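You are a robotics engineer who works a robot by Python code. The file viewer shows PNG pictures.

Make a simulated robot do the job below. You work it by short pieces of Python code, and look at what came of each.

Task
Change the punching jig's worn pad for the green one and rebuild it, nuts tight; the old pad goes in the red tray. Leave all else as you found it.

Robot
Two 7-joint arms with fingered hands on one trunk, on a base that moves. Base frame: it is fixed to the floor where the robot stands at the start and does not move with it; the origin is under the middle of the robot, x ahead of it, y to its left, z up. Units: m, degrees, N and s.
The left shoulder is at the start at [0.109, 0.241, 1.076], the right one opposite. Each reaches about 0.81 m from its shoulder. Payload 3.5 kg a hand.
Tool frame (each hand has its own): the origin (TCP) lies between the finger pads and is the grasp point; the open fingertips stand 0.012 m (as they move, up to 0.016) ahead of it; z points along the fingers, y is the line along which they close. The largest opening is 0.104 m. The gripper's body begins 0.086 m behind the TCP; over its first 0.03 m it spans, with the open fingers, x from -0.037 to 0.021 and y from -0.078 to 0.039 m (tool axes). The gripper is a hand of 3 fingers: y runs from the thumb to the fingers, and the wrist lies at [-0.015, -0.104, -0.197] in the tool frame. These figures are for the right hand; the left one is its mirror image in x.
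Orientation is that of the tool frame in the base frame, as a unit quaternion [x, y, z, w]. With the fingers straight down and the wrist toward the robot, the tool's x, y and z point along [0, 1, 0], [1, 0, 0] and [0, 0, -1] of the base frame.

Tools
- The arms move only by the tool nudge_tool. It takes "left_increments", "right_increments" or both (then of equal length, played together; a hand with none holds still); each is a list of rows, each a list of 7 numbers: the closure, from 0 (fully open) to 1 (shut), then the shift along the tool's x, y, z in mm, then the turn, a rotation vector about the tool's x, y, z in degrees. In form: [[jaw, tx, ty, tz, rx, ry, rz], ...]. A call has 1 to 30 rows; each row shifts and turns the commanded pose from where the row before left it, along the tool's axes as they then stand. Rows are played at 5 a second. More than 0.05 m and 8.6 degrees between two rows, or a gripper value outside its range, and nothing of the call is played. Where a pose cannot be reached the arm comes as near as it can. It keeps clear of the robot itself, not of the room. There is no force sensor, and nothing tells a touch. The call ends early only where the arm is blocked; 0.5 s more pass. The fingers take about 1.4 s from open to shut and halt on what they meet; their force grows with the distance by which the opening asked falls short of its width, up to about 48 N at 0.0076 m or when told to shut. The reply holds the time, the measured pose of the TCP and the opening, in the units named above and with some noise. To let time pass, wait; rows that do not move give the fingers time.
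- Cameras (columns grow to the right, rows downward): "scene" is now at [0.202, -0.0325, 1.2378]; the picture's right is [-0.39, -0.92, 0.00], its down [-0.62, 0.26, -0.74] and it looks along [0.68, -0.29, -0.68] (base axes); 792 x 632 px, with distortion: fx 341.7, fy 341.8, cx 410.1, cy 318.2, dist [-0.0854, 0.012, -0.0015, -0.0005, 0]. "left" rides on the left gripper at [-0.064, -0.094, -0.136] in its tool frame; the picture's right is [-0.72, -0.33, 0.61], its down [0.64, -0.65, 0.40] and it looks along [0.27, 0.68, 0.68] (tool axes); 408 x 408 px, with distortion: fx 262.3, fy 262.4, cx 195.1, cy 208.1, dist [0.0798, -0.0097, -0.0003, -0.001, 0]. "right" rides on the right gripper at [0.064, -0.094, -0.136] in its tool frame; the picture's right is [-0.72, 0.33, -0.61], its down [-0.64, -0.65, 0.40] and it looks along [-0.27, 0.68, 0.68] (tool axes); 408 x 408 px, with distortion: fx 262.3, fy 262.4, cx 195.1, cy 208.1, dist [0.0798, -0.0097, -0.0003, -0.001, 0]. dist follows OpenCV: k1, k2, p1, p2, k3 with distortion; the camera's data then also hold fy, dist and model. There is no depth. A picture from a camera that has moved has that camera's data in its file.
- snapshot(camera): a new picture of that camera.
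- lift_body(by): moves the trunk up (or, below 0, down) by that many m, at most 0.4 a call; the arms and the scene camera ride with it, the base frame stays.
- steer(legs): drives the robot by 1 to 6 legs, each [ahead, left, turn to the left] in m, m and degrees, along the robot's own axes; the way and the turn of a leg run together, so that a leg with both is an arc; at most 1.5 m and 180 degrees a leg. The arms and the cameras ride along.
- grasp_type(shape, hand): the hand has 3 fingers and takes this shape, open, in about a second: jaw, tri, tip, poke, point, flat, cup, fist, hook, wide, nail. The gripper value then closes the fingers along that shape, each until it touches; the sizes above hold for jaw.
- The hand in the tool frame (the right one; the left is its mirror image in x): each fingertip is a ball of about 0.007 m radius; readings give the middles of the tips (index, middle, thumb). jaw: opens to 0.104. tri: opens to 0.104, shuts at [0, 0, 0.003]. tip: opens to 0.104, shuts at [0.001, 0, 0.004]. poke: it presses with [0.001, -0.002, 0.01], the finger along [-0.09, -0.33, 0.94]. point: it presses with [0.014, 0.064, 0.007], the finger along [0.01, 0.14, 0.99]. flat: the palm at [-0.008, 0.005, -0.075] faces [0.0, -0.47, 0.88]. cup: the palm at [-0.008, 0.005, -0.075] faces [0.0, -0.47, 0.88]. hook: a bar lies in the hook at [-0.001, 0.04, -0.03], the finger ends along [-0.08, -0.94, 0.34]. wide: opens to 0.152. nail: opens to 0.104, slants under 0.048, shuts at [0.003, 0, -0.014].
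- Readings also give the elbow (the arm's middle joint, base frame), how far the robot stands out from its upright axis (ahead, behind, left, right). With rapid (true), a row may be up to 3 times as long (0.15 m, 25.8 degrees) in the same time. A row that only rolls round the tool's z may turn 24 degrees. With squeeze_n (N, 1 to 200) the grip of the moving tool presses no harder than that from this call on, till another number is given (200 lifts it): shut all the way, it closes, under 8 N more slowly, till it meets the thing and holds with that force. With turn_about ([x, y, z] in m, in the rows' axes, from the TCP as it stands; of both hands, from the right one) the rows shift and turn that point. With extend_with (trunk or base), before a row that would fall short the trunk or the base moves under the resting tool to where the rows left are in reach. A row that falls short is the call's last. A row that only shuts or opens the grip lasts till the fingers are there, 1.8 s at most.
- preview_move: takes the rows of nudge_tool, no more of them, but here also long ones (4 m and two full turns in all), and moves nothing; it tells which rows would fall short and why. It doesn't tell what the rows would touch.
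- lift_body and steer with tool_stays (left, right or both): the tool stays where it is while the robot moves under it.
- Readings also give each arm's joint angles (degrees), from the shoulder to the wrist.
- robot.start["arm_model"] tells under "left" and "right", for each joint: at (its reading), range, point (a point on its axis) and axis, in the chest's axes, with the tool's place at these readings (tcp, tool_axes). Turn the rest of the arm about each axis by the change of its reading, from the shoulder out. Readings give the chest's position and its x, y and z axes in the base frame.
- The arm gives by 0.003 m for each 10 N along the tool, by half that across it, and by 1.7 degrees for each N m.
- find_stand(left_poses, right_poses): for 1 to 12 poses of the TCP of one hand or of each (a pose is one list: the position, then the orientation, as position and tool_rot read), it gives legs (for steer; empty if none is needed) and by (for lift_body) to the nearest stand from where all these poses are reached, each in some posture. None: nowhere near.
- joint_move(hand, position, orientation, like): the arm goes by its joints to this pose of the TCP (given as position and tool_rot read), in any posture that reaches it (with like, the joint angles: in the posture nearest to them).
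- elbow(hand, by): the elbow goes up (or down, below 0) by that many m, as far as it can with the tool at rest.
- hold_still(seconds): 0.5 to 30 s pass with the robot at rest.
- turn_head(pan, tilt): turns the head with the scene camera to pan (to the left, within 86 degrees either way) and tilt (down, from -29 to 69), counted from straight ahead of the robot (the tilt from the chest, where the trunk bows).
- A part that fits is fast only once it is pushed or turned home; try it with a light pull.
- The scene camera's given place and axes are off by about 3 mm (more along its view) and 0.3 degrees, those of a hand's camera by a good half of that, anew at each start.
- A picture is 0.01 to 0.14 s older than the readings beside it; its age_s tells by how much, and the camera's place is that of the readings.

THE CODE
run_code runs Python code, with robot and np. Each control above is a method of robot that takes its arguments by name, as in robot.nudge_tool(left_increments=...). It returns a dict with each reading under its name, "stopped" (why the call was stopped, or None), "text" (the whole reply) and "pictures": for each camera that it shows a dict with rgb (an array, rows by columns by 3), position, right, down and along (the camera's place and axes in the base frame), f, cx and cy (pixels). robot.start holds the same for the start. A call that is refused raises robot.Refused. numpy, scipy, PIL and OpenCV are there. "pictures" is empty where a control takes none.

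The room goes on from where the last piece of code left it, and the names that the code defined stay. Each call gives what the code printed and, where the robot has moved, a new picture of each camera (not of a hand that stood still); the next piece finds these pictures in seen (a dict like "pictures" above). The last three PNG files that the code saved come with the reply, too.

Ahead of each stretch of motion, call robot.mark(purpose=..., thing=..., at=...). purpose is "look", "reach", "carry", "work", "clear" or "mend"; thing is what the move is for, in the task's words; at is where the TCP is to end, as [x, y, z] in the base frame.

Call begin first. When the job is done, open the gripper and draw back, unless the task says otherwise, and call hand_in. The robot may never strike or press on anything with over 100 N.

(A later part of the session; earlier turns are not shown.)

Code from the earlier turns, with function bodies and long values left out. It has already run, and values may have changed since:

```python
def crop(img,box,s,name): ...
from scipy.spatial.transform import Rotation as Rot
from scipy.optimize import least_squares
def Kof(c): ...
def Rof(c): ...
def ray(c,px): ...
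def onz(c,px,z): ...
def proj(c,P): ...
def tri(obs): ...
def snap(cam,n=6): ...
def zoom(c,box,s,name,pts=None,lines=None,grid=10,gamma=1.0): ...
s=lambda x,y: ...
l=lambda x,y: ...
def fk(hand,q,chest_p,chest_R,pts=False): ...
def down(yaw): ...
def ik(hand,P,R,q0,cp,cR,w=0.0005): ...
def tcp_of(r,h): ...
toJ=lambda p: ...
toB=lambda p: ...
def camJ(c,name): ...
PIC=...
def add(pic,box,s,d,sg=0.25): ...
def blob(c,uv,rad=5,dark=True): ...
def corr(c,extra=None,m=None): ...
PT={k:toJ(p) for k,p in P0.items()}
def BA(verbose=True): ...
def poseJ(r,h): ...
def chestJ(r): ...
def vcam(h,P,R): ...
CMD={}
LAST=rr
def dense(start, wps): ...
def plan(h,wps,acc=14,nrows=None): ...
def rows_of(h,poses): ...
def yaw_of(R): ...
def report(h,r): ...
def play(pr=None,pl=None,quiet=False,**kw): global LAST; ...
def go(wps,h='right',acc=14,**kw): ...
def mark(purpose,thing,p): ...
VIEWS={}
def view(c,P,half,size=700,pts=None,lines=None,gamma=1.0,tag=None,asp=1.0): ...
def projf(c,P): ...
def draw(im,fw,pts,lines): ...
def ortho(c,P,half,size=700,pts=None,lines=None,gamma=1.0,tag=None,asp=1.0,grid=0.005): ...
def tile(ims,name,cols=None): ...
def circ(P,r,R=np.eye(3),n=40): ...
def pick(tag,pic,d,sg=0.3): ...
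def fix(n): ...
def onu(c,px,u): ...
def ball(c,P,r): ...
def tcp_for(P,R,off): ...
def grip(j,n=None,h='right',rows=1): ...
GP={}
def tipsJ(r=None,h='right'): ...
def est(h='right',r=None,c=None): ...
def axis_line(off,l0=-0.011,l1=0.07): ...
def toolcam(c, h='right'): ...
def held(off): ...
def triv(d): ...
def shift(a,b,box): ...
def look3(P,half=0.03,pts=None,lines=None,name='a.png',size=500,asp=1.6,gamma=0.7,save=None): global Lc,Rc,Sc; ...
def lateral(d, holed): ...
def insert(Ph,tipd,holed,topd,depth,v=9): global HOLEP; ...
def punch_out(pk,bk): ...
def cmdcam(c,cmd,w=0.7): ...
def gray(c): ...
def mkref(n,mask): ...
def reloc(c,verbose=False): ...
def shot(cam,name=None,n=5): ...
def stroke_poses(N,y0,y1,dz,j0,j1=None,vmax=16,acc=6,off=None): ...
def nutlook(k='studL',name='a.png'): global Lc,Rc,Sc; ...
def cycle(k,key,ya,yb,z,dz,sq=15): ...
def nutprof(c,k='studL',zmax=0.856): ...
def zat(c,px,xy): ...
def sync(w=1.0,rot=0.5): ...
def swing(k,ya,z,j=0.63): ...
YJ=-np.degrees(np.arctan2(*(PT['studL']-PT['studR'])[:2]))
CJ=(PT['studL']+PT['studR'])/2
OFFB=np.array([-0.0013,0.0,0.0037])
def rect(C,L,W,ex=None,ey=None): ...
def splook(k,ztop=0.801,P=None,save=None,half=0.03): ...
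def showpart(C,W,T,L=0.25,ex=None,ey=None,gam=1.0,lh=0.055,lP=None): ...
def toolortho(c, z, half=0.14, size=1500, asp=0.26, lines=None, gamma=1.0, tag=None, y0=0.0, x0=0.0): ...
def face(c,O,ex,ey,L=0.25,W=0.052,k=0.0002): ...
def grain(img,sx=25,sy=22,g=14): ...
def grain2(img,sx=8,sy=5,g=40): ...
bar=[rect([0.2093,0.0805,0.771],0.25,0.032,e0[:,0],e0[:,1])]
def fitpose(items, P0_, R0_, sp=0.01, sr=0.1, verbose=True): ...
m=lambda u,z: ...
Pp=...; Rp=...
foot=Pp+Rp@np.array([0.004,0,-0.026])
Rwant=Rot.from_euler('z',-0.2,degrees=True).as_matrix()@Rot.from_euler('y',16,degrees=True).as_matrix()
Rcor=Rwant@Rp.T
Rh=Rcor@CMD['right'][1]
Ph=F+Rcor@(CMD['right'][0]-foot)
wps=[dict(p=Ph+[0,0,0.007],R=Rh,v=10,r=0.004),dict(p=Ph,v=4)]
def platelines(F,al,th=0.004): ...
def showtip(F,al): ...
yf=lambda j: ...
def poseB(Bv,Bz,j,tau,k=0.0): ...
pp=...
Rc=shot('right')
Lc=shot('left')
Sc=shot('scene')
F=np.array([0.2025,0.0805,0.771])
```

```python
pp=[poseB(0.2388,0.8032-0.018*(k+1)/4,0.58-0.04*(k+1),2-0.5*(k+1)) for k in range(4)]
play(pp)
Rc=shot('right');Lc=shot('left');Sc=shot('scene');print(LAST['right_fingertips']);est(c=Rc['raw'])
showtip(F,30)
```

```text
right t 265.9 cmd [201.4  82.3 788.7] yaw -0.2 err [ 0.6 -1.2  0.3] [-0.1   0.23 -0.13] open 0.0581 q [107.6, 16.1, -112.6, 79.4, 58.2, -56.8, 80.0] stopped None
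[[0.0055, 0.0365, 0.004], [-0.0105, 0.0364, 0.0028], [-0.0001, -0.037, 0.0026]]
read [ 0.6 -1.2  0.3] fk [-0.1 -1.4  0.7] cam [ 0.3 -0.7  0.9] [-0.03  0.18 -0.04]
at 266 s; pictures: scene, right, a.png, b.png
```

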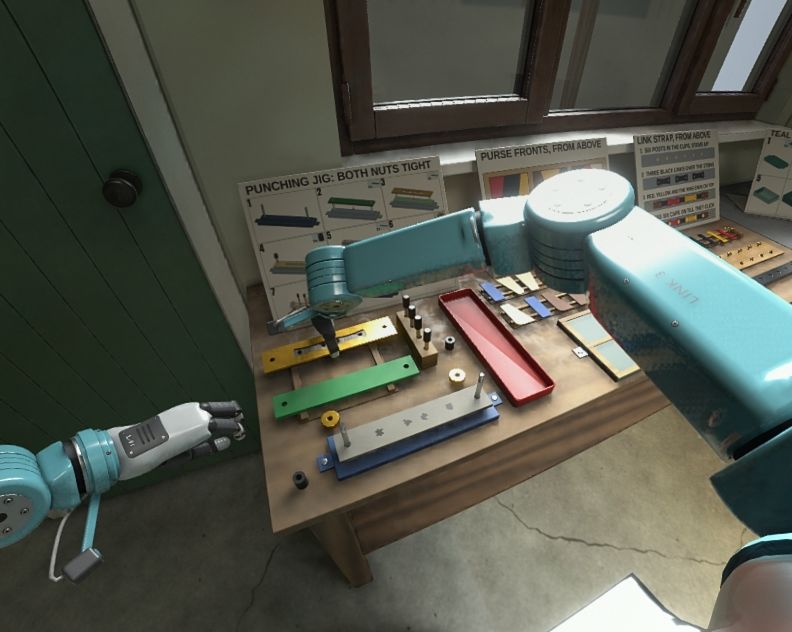

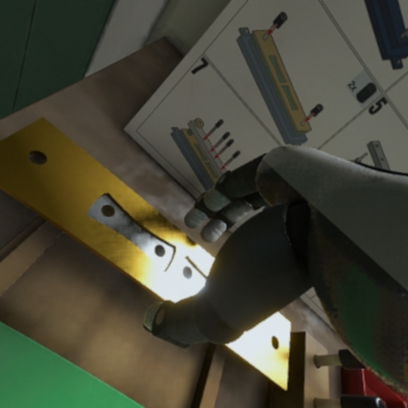

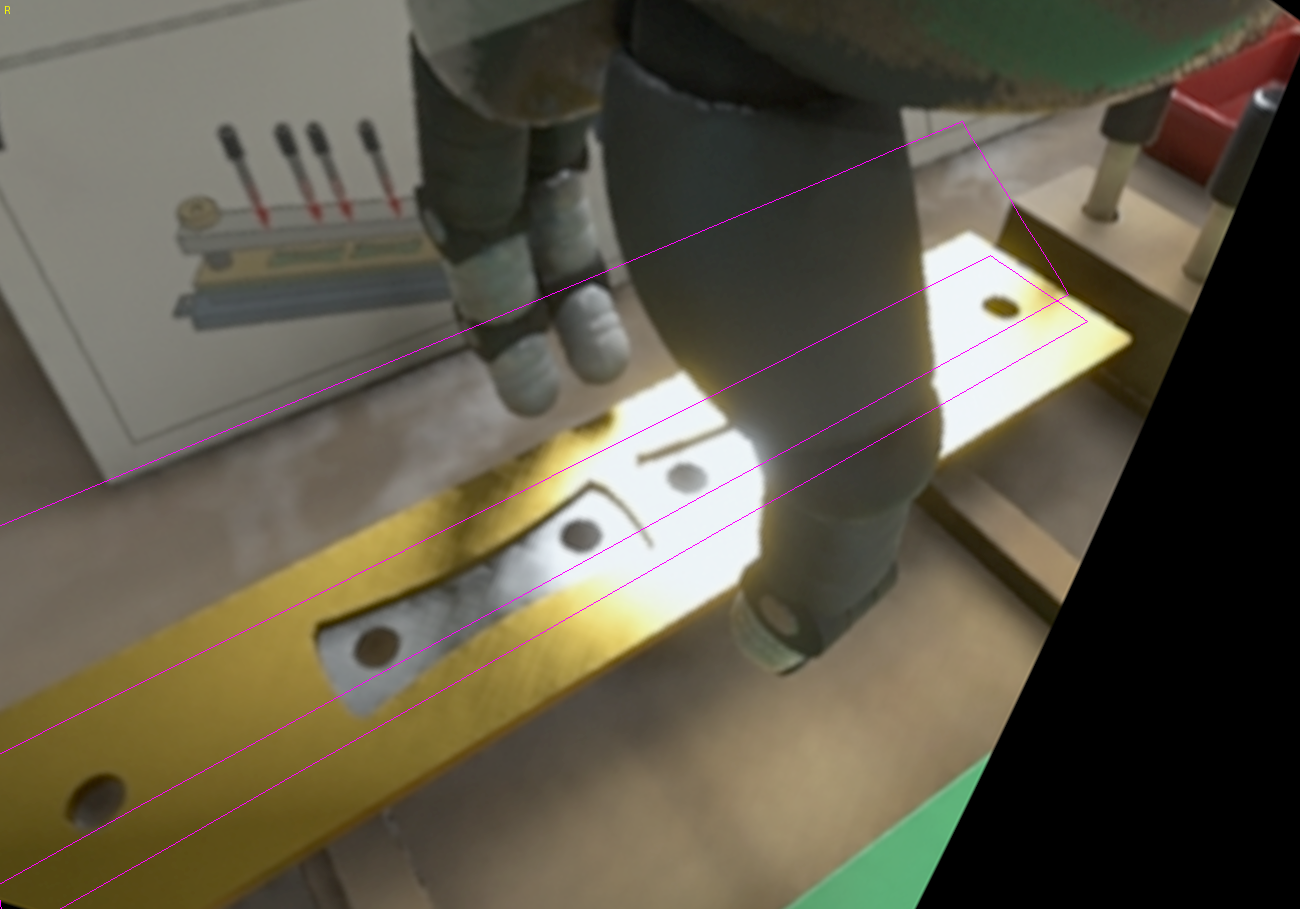

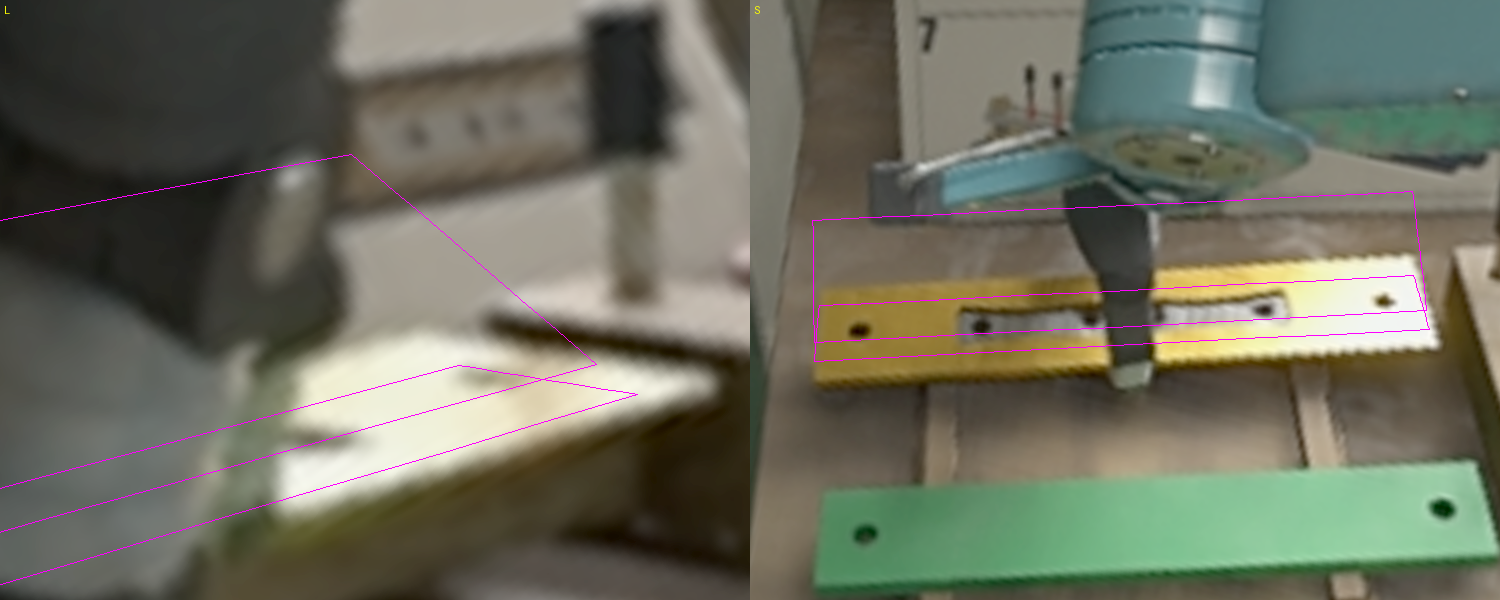

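```python
PIC['Rpl3']=cmdcam(Rc['raw'],Rc['cmd']);Spl3=Sc
P=CMD['right'][0].copy()
G=tcp_for([CJ[0],CJ[1],0.7708],down(YJ),OFFB)
mark("reach","worn pad",G)
go([dict(p=P+[-0.005,0,0.055],v=30,r=0.04),dict(p=G+[0.0,0,0.075],R=down(YJ),jaw=0.47,r=0.035),dict(p=G+[0,0,0.015],v=18)])
Rc=shot('right','R21');Lc=shot('left','L21');Sc=shot('scene','S21');print(LAST['right_fingertips']);est(c=Rc['raw'])
showpart([CJ[0],CJ[1],0.7745],0.043,0.007,lh=0.06,gam=0.8)
tile([ortho(c,(0.205,0.0805,0.7745),0.14,1500,asp=0.25,grid=0.01,tag=t) for c,t in((corr(PIC['Rpl3']),'Rp'),(Sc,'Sp'))],'c.png',1)
```

```text
right t 268.9 cmd [ -4.5  -0.  789.5] yaw -0.7 err [-0.1 -1.   0.8] [ 0.15  0.18 -0.01] open 0.0556 q [112.9, 41.5, -121.2, 136.7, 37.7, -76.5, 108.9] stopped None
[[0.0064, 0.0349, 0.0037], [-0.0116, 0.035, 0.004], [-0.0002, -0.0346, 0.0038]]
read [-0.1 -1.   0.8] fk [-1.3 -1.7 -1. ] cam [-0.1 -0.4  0.9] [0.26 0.23 0.08]
at 269 s; pictures: scene, right, a.png, b.png, c.png
```

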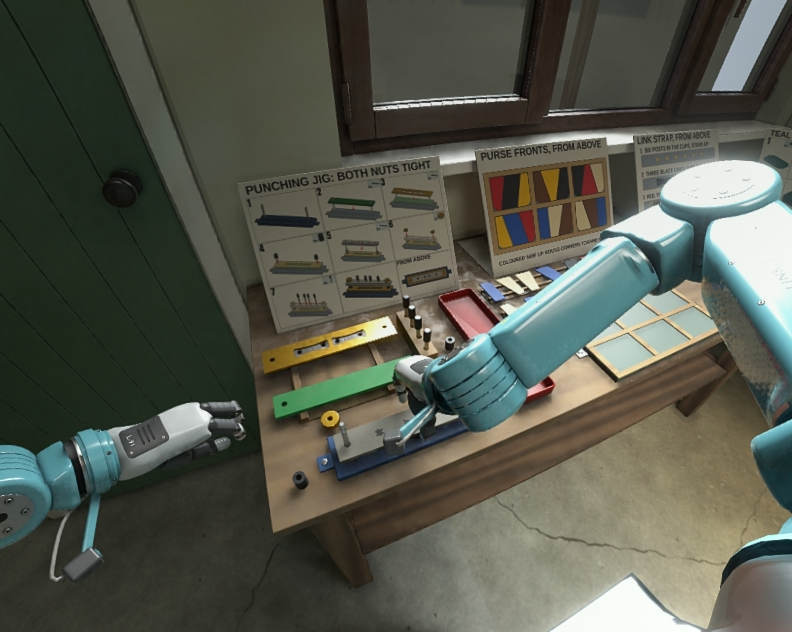

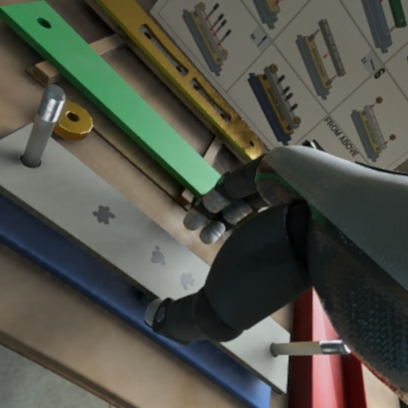

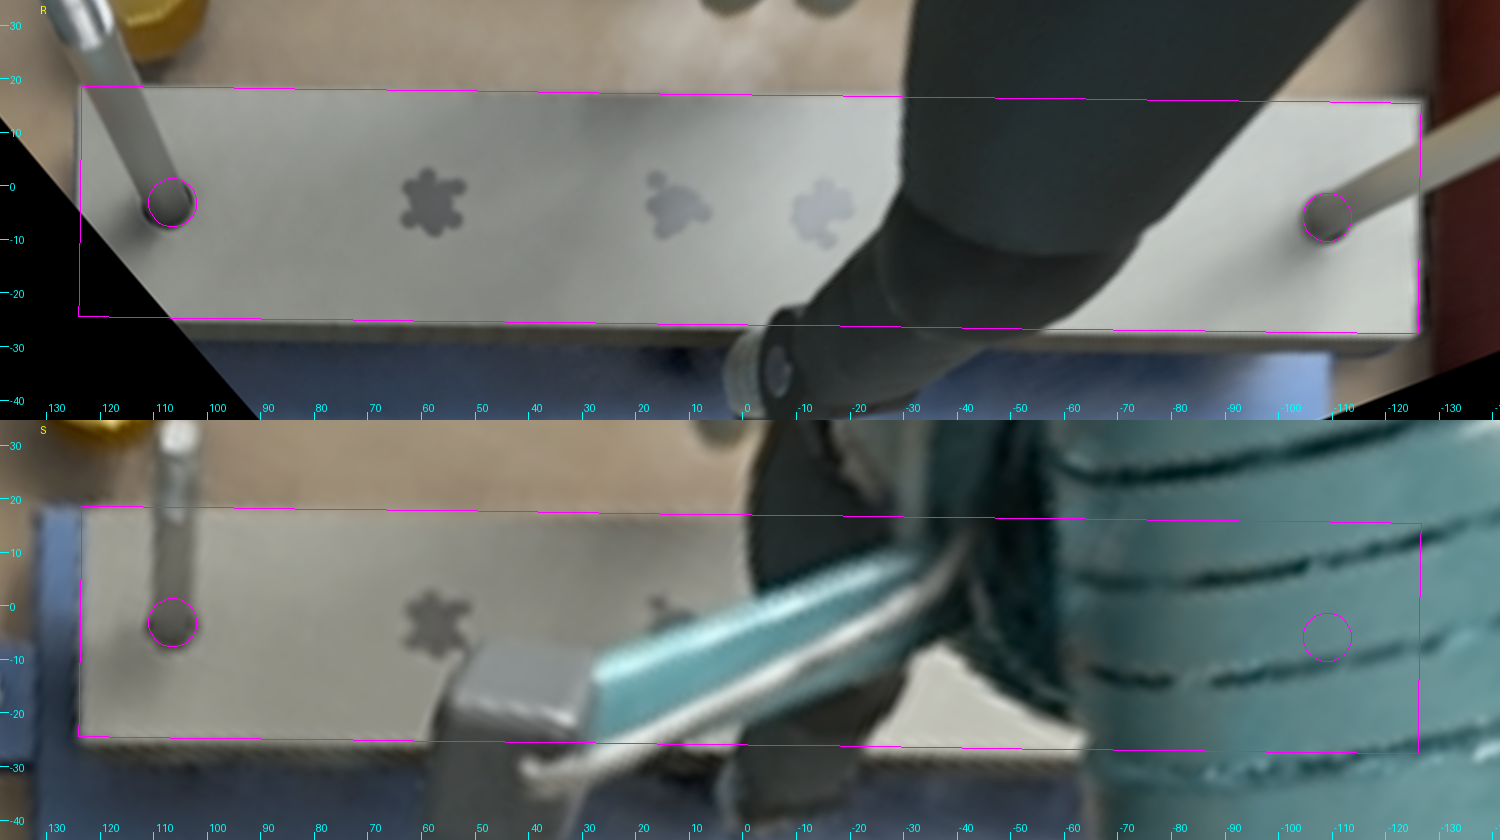

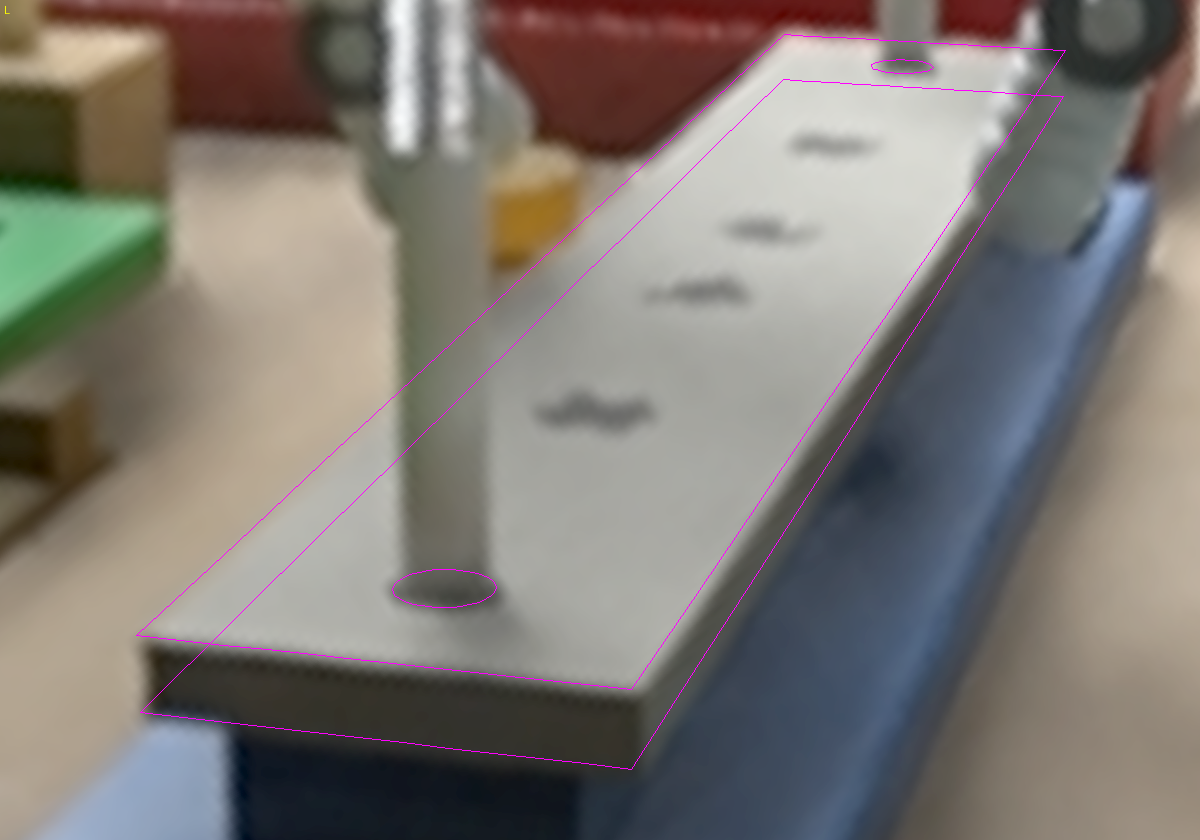

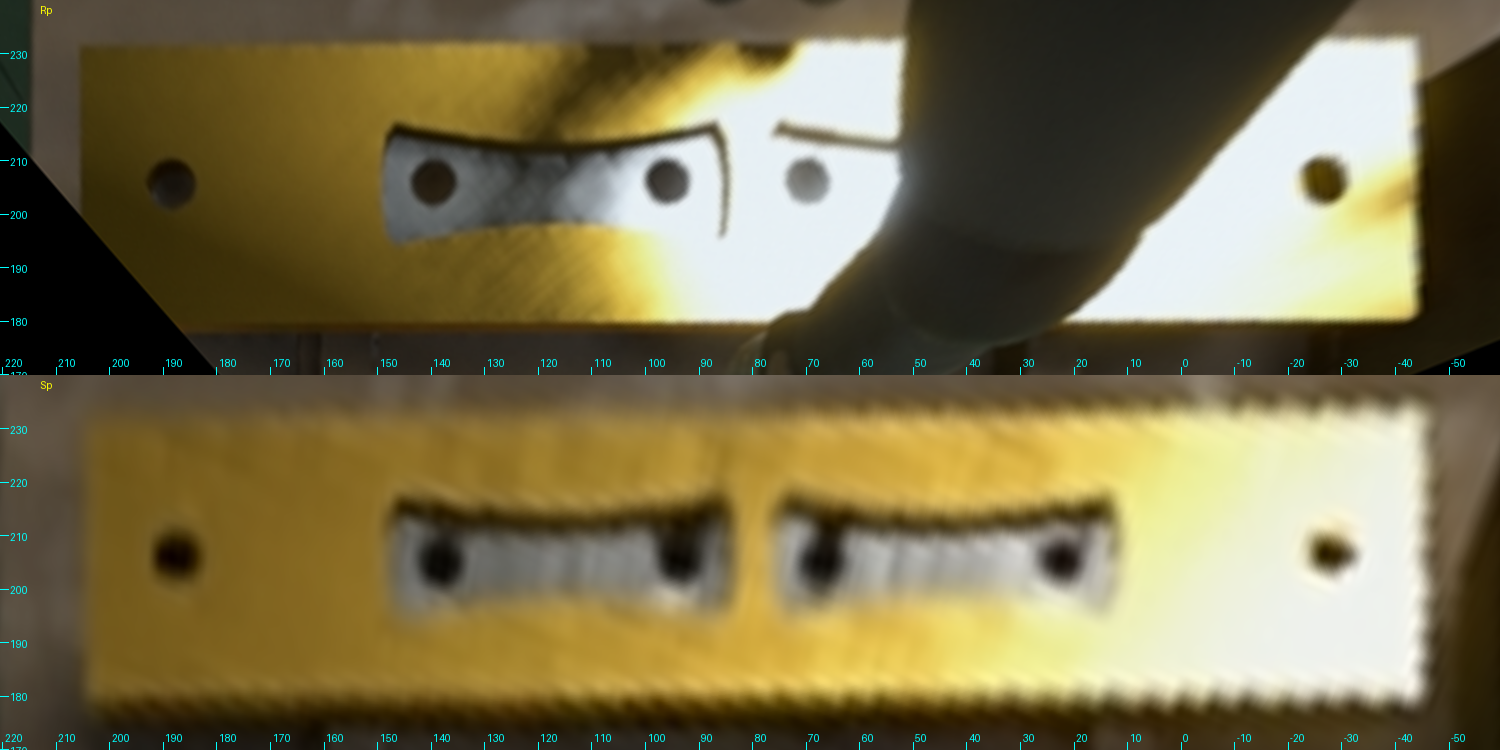

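```python
G=np.array([CJ[0],0.0006,0.7735]);GP['old']=G
go([dict(p=G,jaw=0.47,v=8)],acc=6)
grip(1.0,25,rows=2)
Ro0=shot('right','Rold0')
mark("carry","worn pad",G+[0,0,0.075])
go([dict(p=G+[0,0,0.045],v=7)],acc=4)
Rc=shot('right','Rold1');Lc=shot('left');Sc=shot('scene');print(LAST['right_fingertips']);est(c=Rc['raw'])
showpart([CJ[0],CJ[1],0.819],0.043,0.007,lh=0.06,gam=0.8)
tile([ortho(fix(n),(0.12,-0.213,z),0.06,370,asp=2.9,grid=0.01,gamma=0.8) for n,z in(('R1',0.763),('S1',0.763),('R1',0.743),('S1',0.743))],'c.png')
```

```text
right t 269.9 cmd [ -4.5   0.6 773.5] yaw -0.7 err [-0.4 -1.2  0.8] [ 0.15  0.18 -0.01] open 0.0556 q [110.4, 40.9, -121.9, 135.4, 34.8, -76.3, 109.7] stopped None
right t 271.5 cmd [ -4.5   0.6 773.5] yaw -0.7 err [-0.4 -1.1  0.7] [0.22 0.27 0.15] open 0.0355 q [110.4, 40.9, -121.9, 135.4, 34.8, -76.1, 109.6] stopped None
tips [[0.0052, 0.0266, 0.004], [-0.0107, 0.0262, 0.0034], [-0.0002, -0.0266, 0.0033]]
right t 273.4 cmd [ -4.5   0.6 818.5] yaw -0.7 err [-1.3 -1.5 -1. ] [ 0.06  0.25 -0.01] open 0.0348 q [117.5, 42.4, -118.5, 138.6, 43.9, -77.4, 107.1] stopped None
[[0.0059, 0.0243, 0.0046], [-0.0107, 0.0262, 0.0034], [-0.0002, -0.0266, 0.0033]]
read [-1.3 -1.5 -1. ] fk [ 0.4 -0.7  0.6] cam [ 0.7 -0.4  1.2] [0.19 0.19 0.06]
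at 273 s; pictures: scene, right, a.png, b.png, c.png
```

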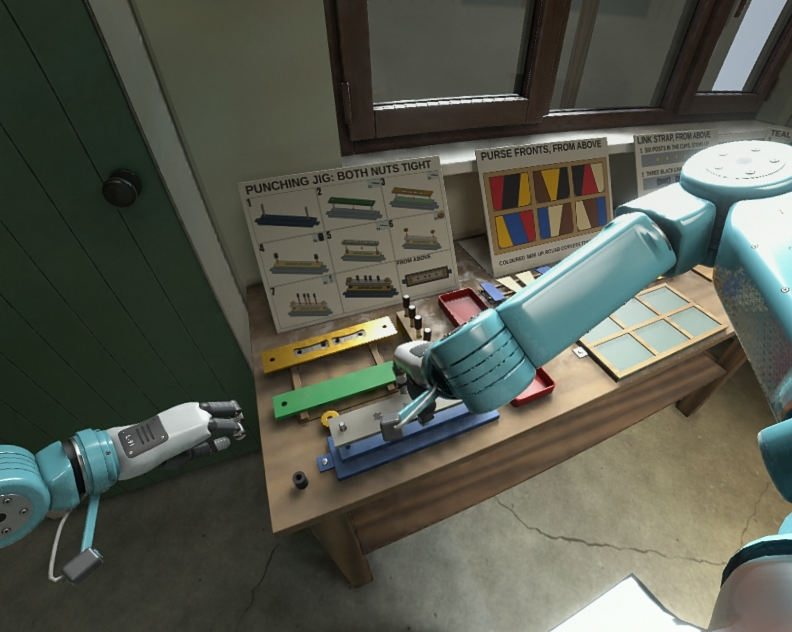

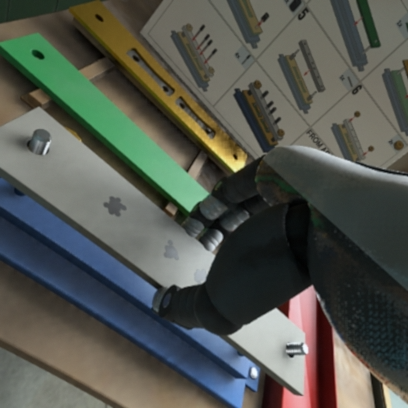

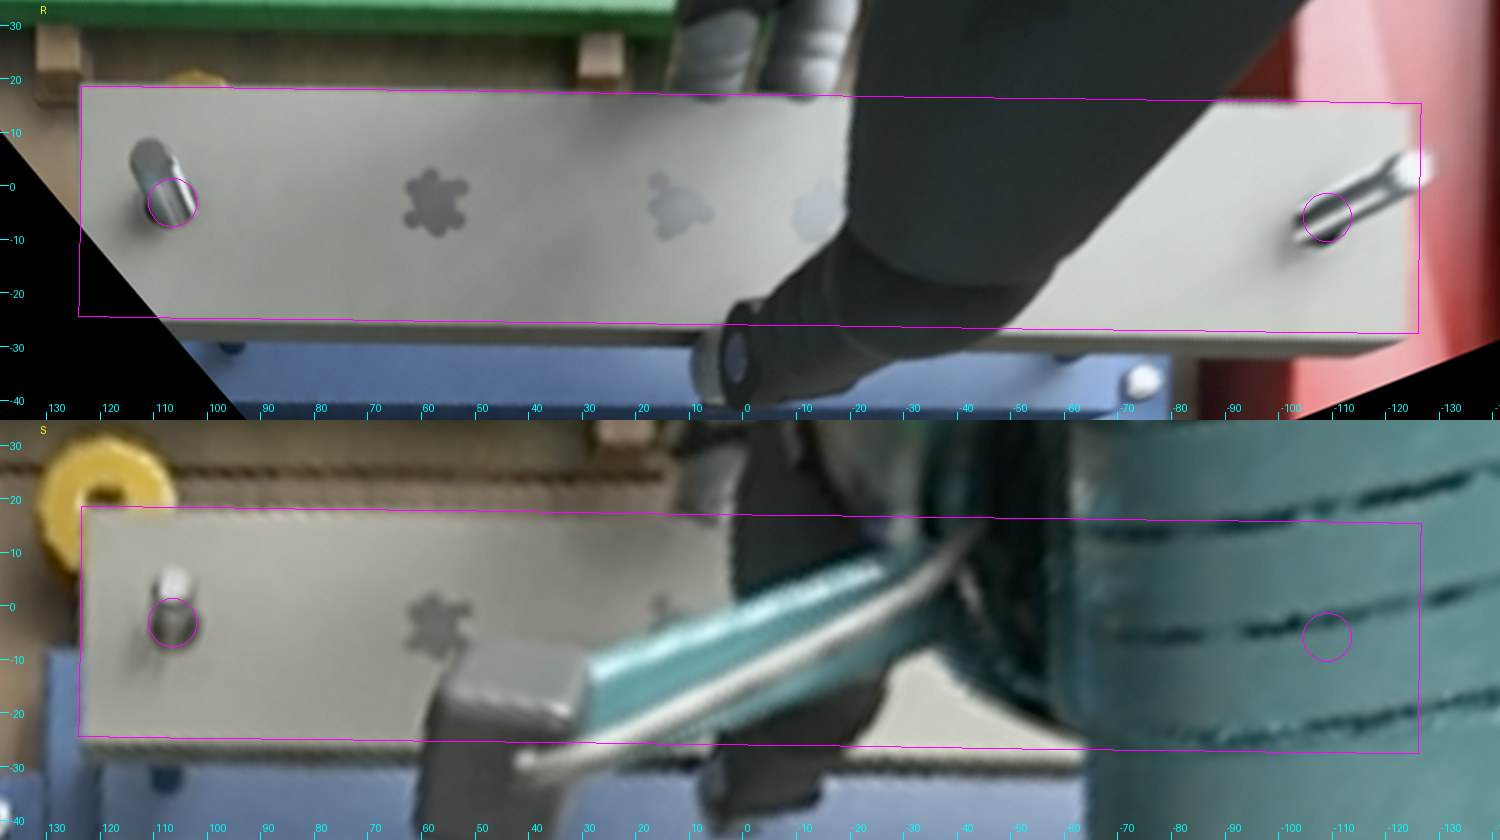

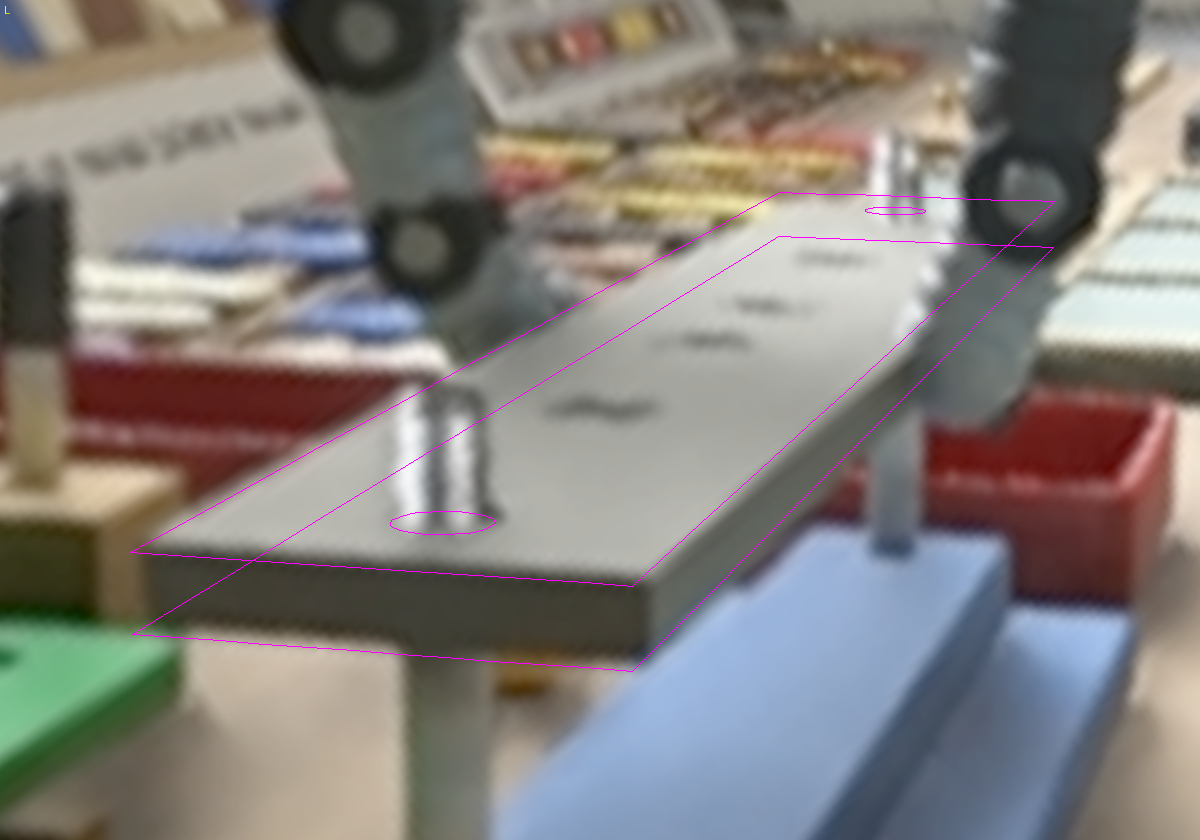

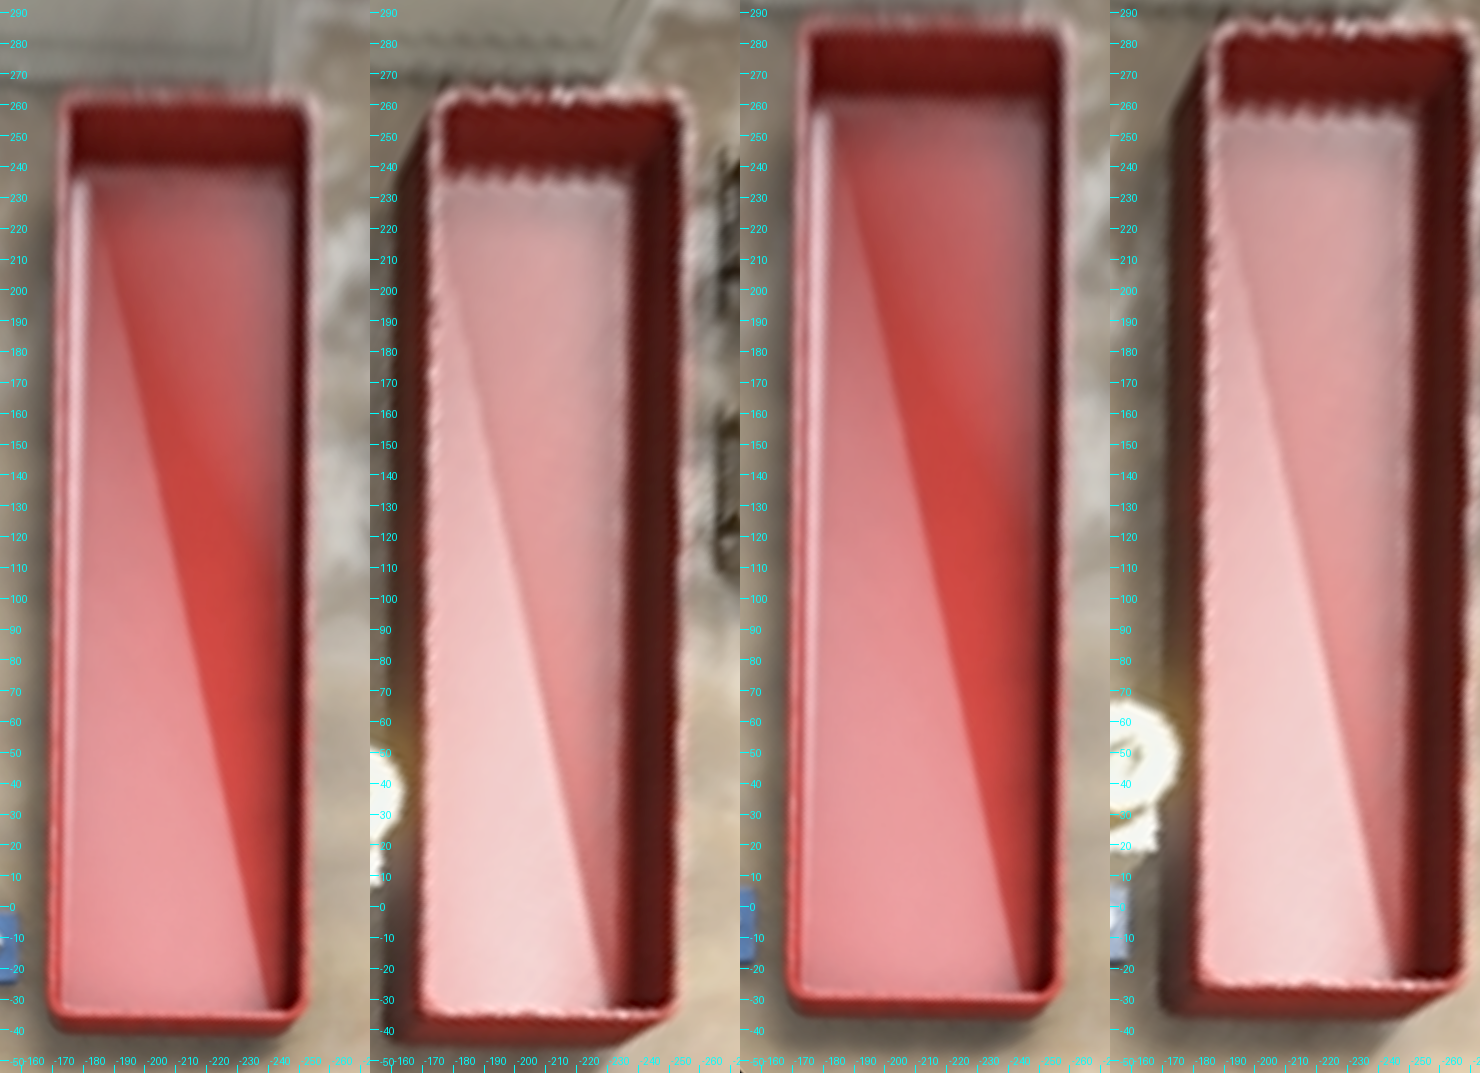

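```python
go([dict(p=G+[0,0,0.08],v=7)],acc=4)
Rc=shot('right','Rold2');Lc=shot('left');Sc=shot('scene');print(LAST['right_fingertips'])
showpart([CJ[0],CJ[1],0.854],0.043,0.006,lh=0.06,gam=0.8)
```

```text
right t 275.1 cmd [ -4.5   0.6 853.5] yaw -0.7 err [-0.8 -0.9  0.5] [ 0.06  0.25 -0.01] open 0.0348 q [122.0, 43.9, -114.6, 139.9, 51.4, -78.5, 103.9] stopped None
[[0.0059, 0.0243, 0.0046], [-0.0107, 0.0262, 0.0034], [-0.0002, -0.0266, 0.0033]]
at 275 s; pictures: scene, right, a.png, b.png
```

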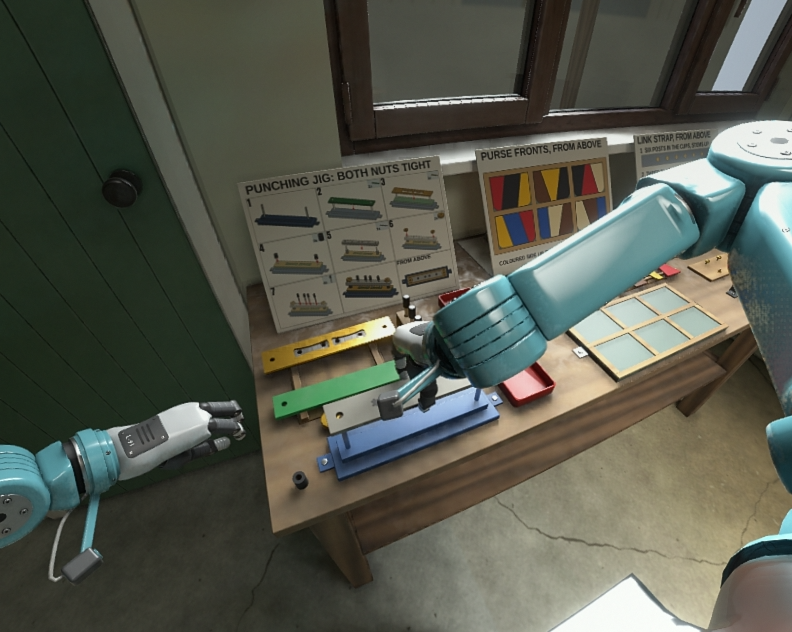

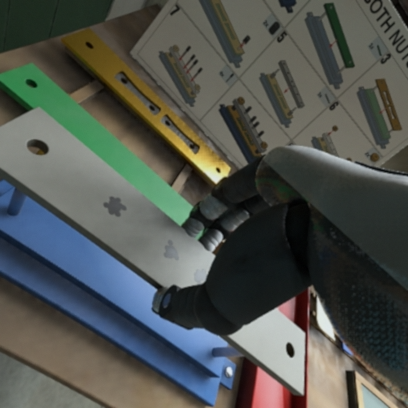

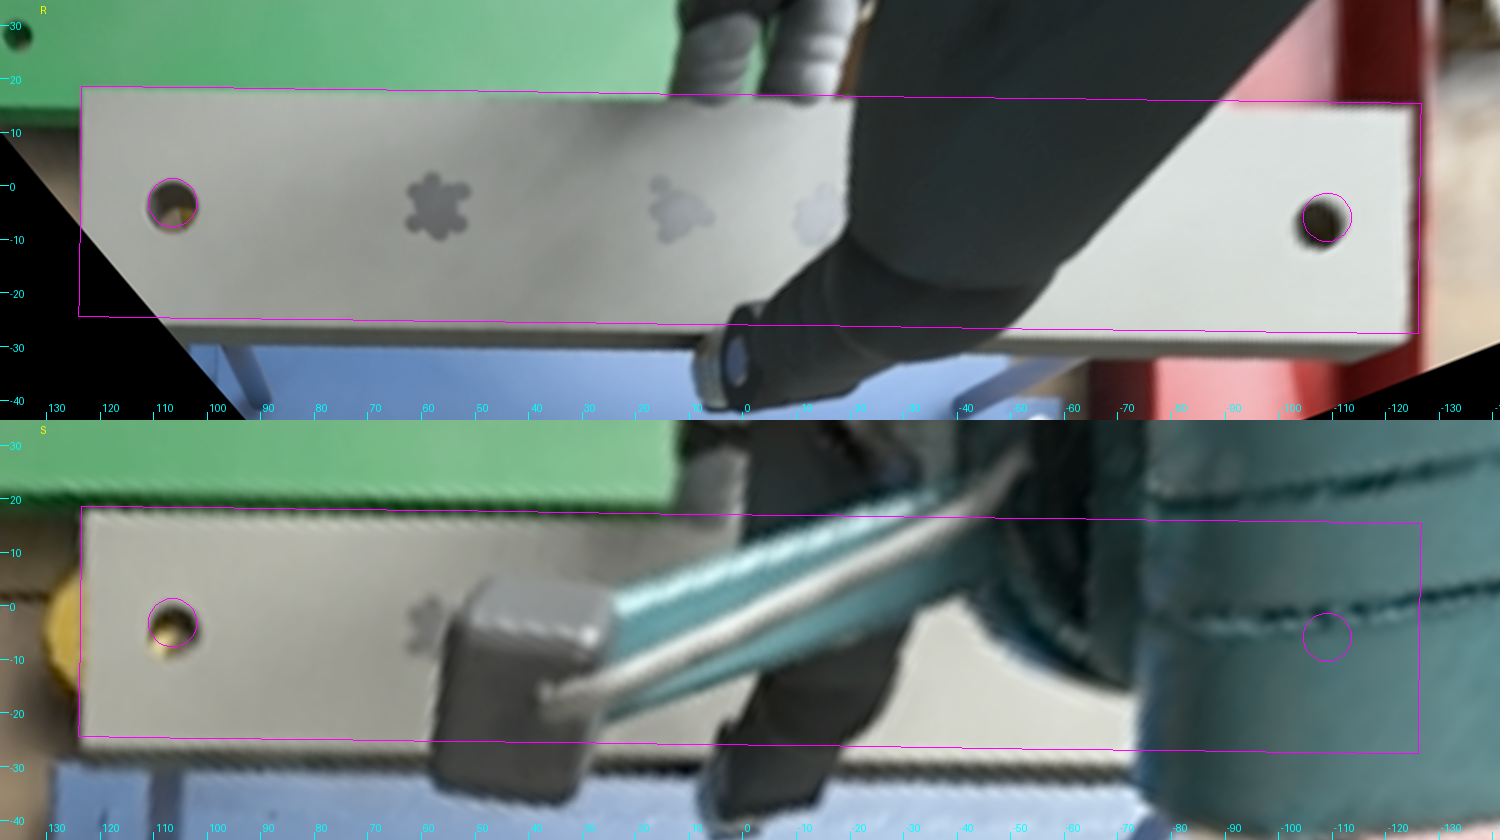

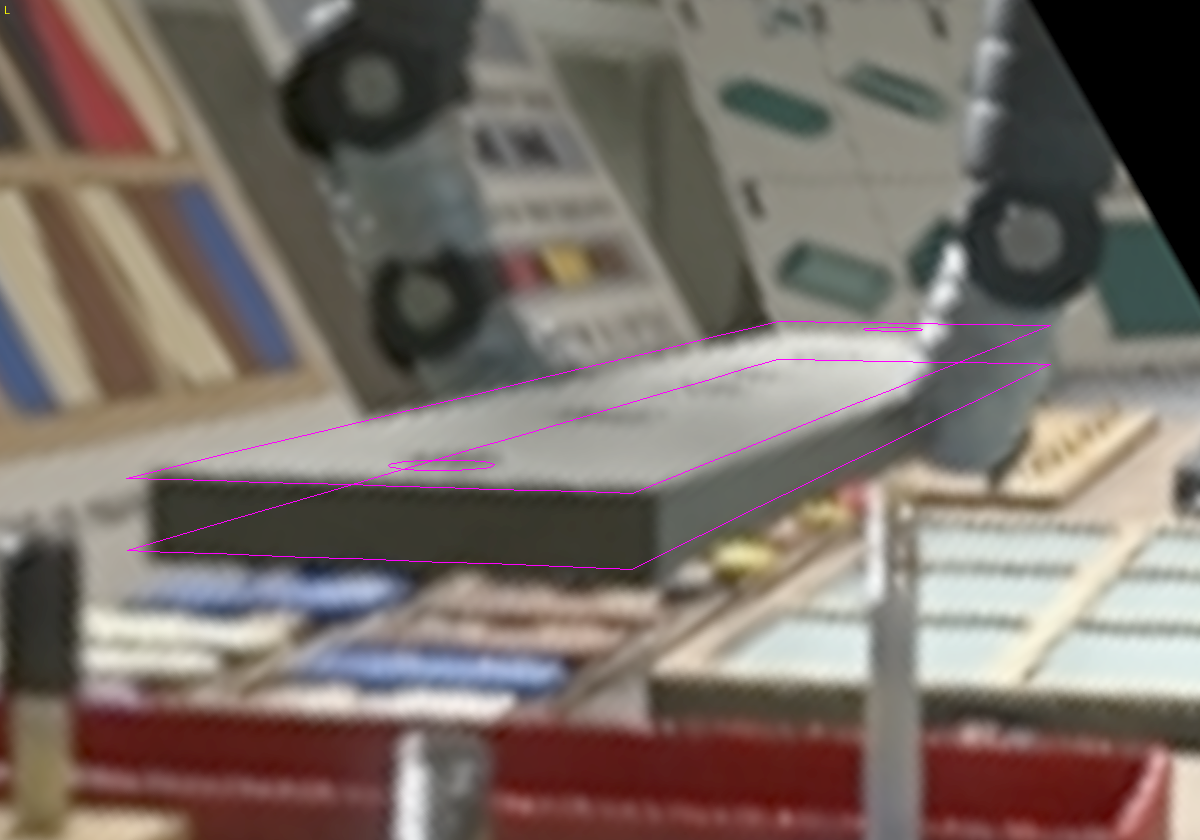

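```python
RT=down(89.3);T=tcp_for([0.113,-0.212,0.7595],RT,OFFB)
mark("carry","worn pad",T)
go([dict(p=[T[0],T[1],0.856],R=RT,v=28,r=0.04),dict(p=T+[0,0,0.018],v=16)],acc=5)
Rc=shot('right','Rold3');Lc=shot('left');Sc=shot('scene');print(LAST['right_fingertips']);est(c=Rc['raw'])
ln=[rect([0.114,-0.212,0.763],0.294,0.077,RT[:,0],RT[:,1]),rect([0.113,-0.212,0.781],0.25,0.043,RT[:,0],RT[:,1])]
tile([ortho(c,(0.114,-0.213,z),0.06,370,asp=2.9,grid=0.01,gamma=0.8,lines=ln) for c,z in((Rc,0.781),(Sc,0.781))],'a.png')
view(Sc,CMD['right'][0],0.06,800,lines=ln,gamma=0.7).save('b.png')
```

```text
right t 280.7 cmd [ 111.7 -212.   781.2] yaw 89.3 err [-0.7 -0.7  0. ] [-0.26  0.32 -0.1 ] open 0.0343 q [101.8, 52.0, -107.3, 58.0, 137.7, -73.0, -95.9] stopped None
[[0.0059, 0.0243, 0.0046], [-0.0107, 0.0262, 0.0034], [0.0011, -0.0268, 0.0032]]
read [-0.7 -0.7  0. ] fk [ 0.7 -1.5  0.2] cam [ 1.9 -0.3  2.2] [-0.21  0.17 -0.14]
at 281 s; pictures: scene, right, a.png, b.png
```

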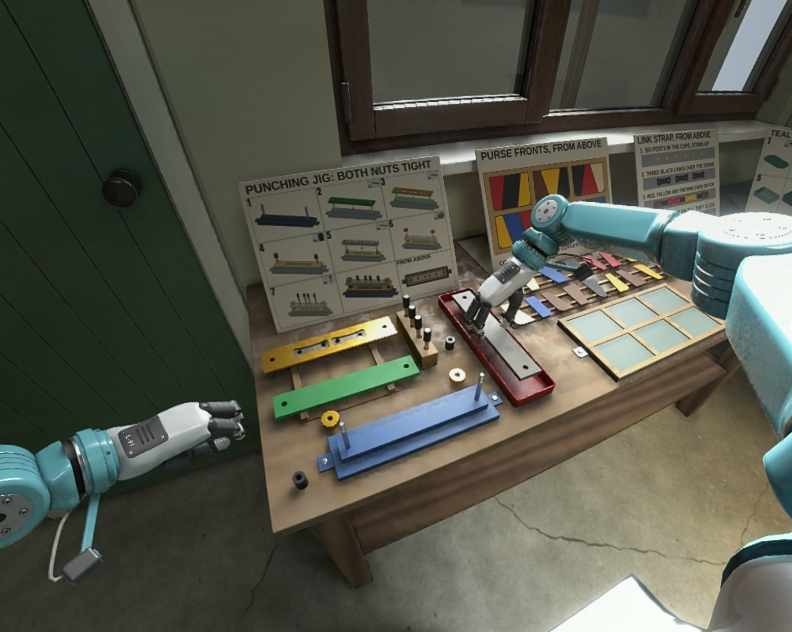

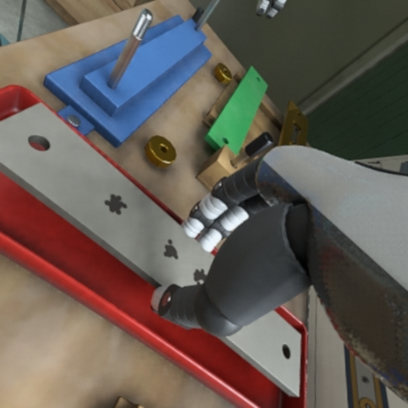

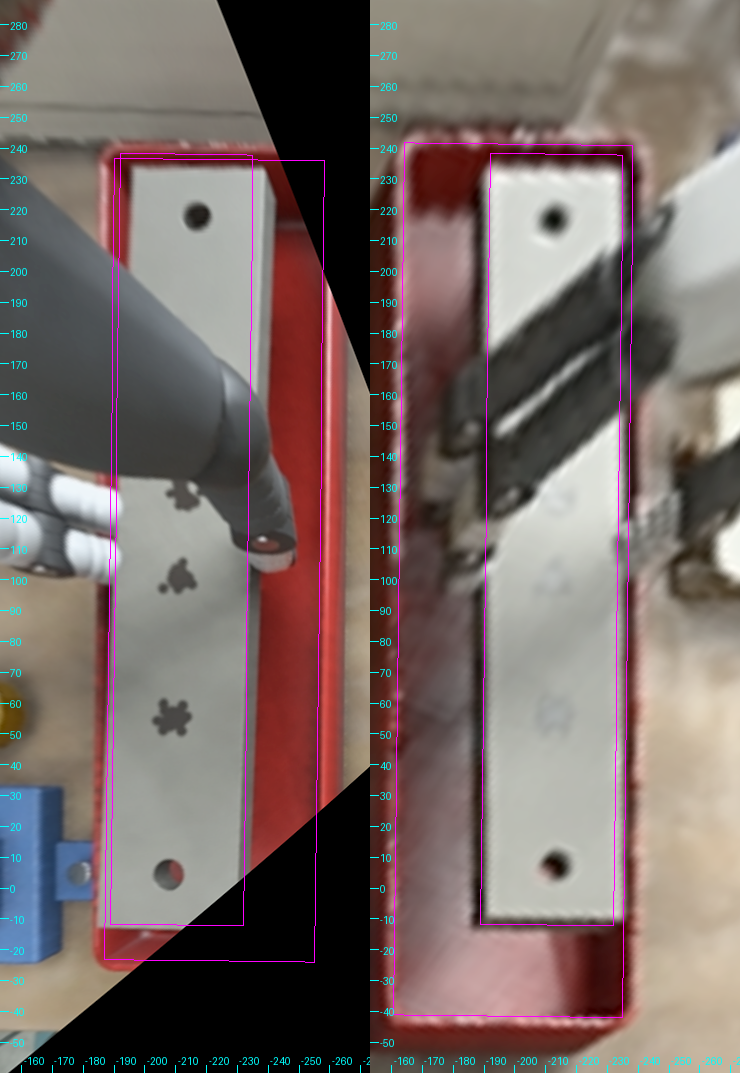

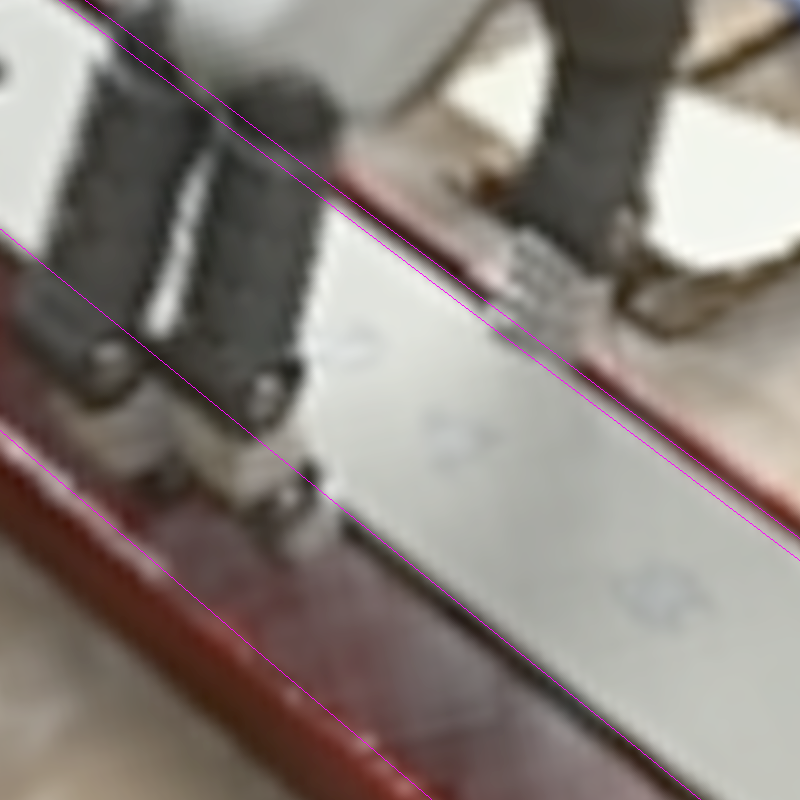

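```python
T2=T+[0.001,0.0003,-0.001]
go([dict(p=T2,v=7)],acc=4)
mark("clear","worn pad",T2+[0,0,0.05])
play([(T2,RT,0.55)])
Gg=(PT['gL']+PT['gR'])/2;YG=-np.degrees(np.arctan2(*(PT['gL']-PT['gR'])[:2]));print(Gg,YG)
Rc=shot('right');Sc=shot('scene')
tile([ortho(c,(0.114,-0.213,0.749),0.06,370,asp=2.9,grid=0.01,gamma=0.8,lines=ln[:1]) for c in(Rc,Sc)],'a.png')
```

```text
right t 282.0 cmd [ 112.7 -211.7  762.2] yaw 89.3 err [ 0.  -2.5  3.4] [ 0.25 -0.21 -0.22] open 0.0342 q [98.9, 50.9, -106.1, 55.5, 138.2, -72.4, -98.2] stopped None
right t 283.3 cmd [ 112.7 -211.7  762.2] yaw 89.3 err [-0.1 -2.3  3.4] [ 0.24 -0.09 -0.33] open 0.0443 q [98.9, 50.9, -106.1, 55.6, 138.2, -72.3, -98.1] stopped None
[0.1097 0.0754 0.7625] -1.2173579530449077
at 283 s; pictures: scene, right, a.png
```

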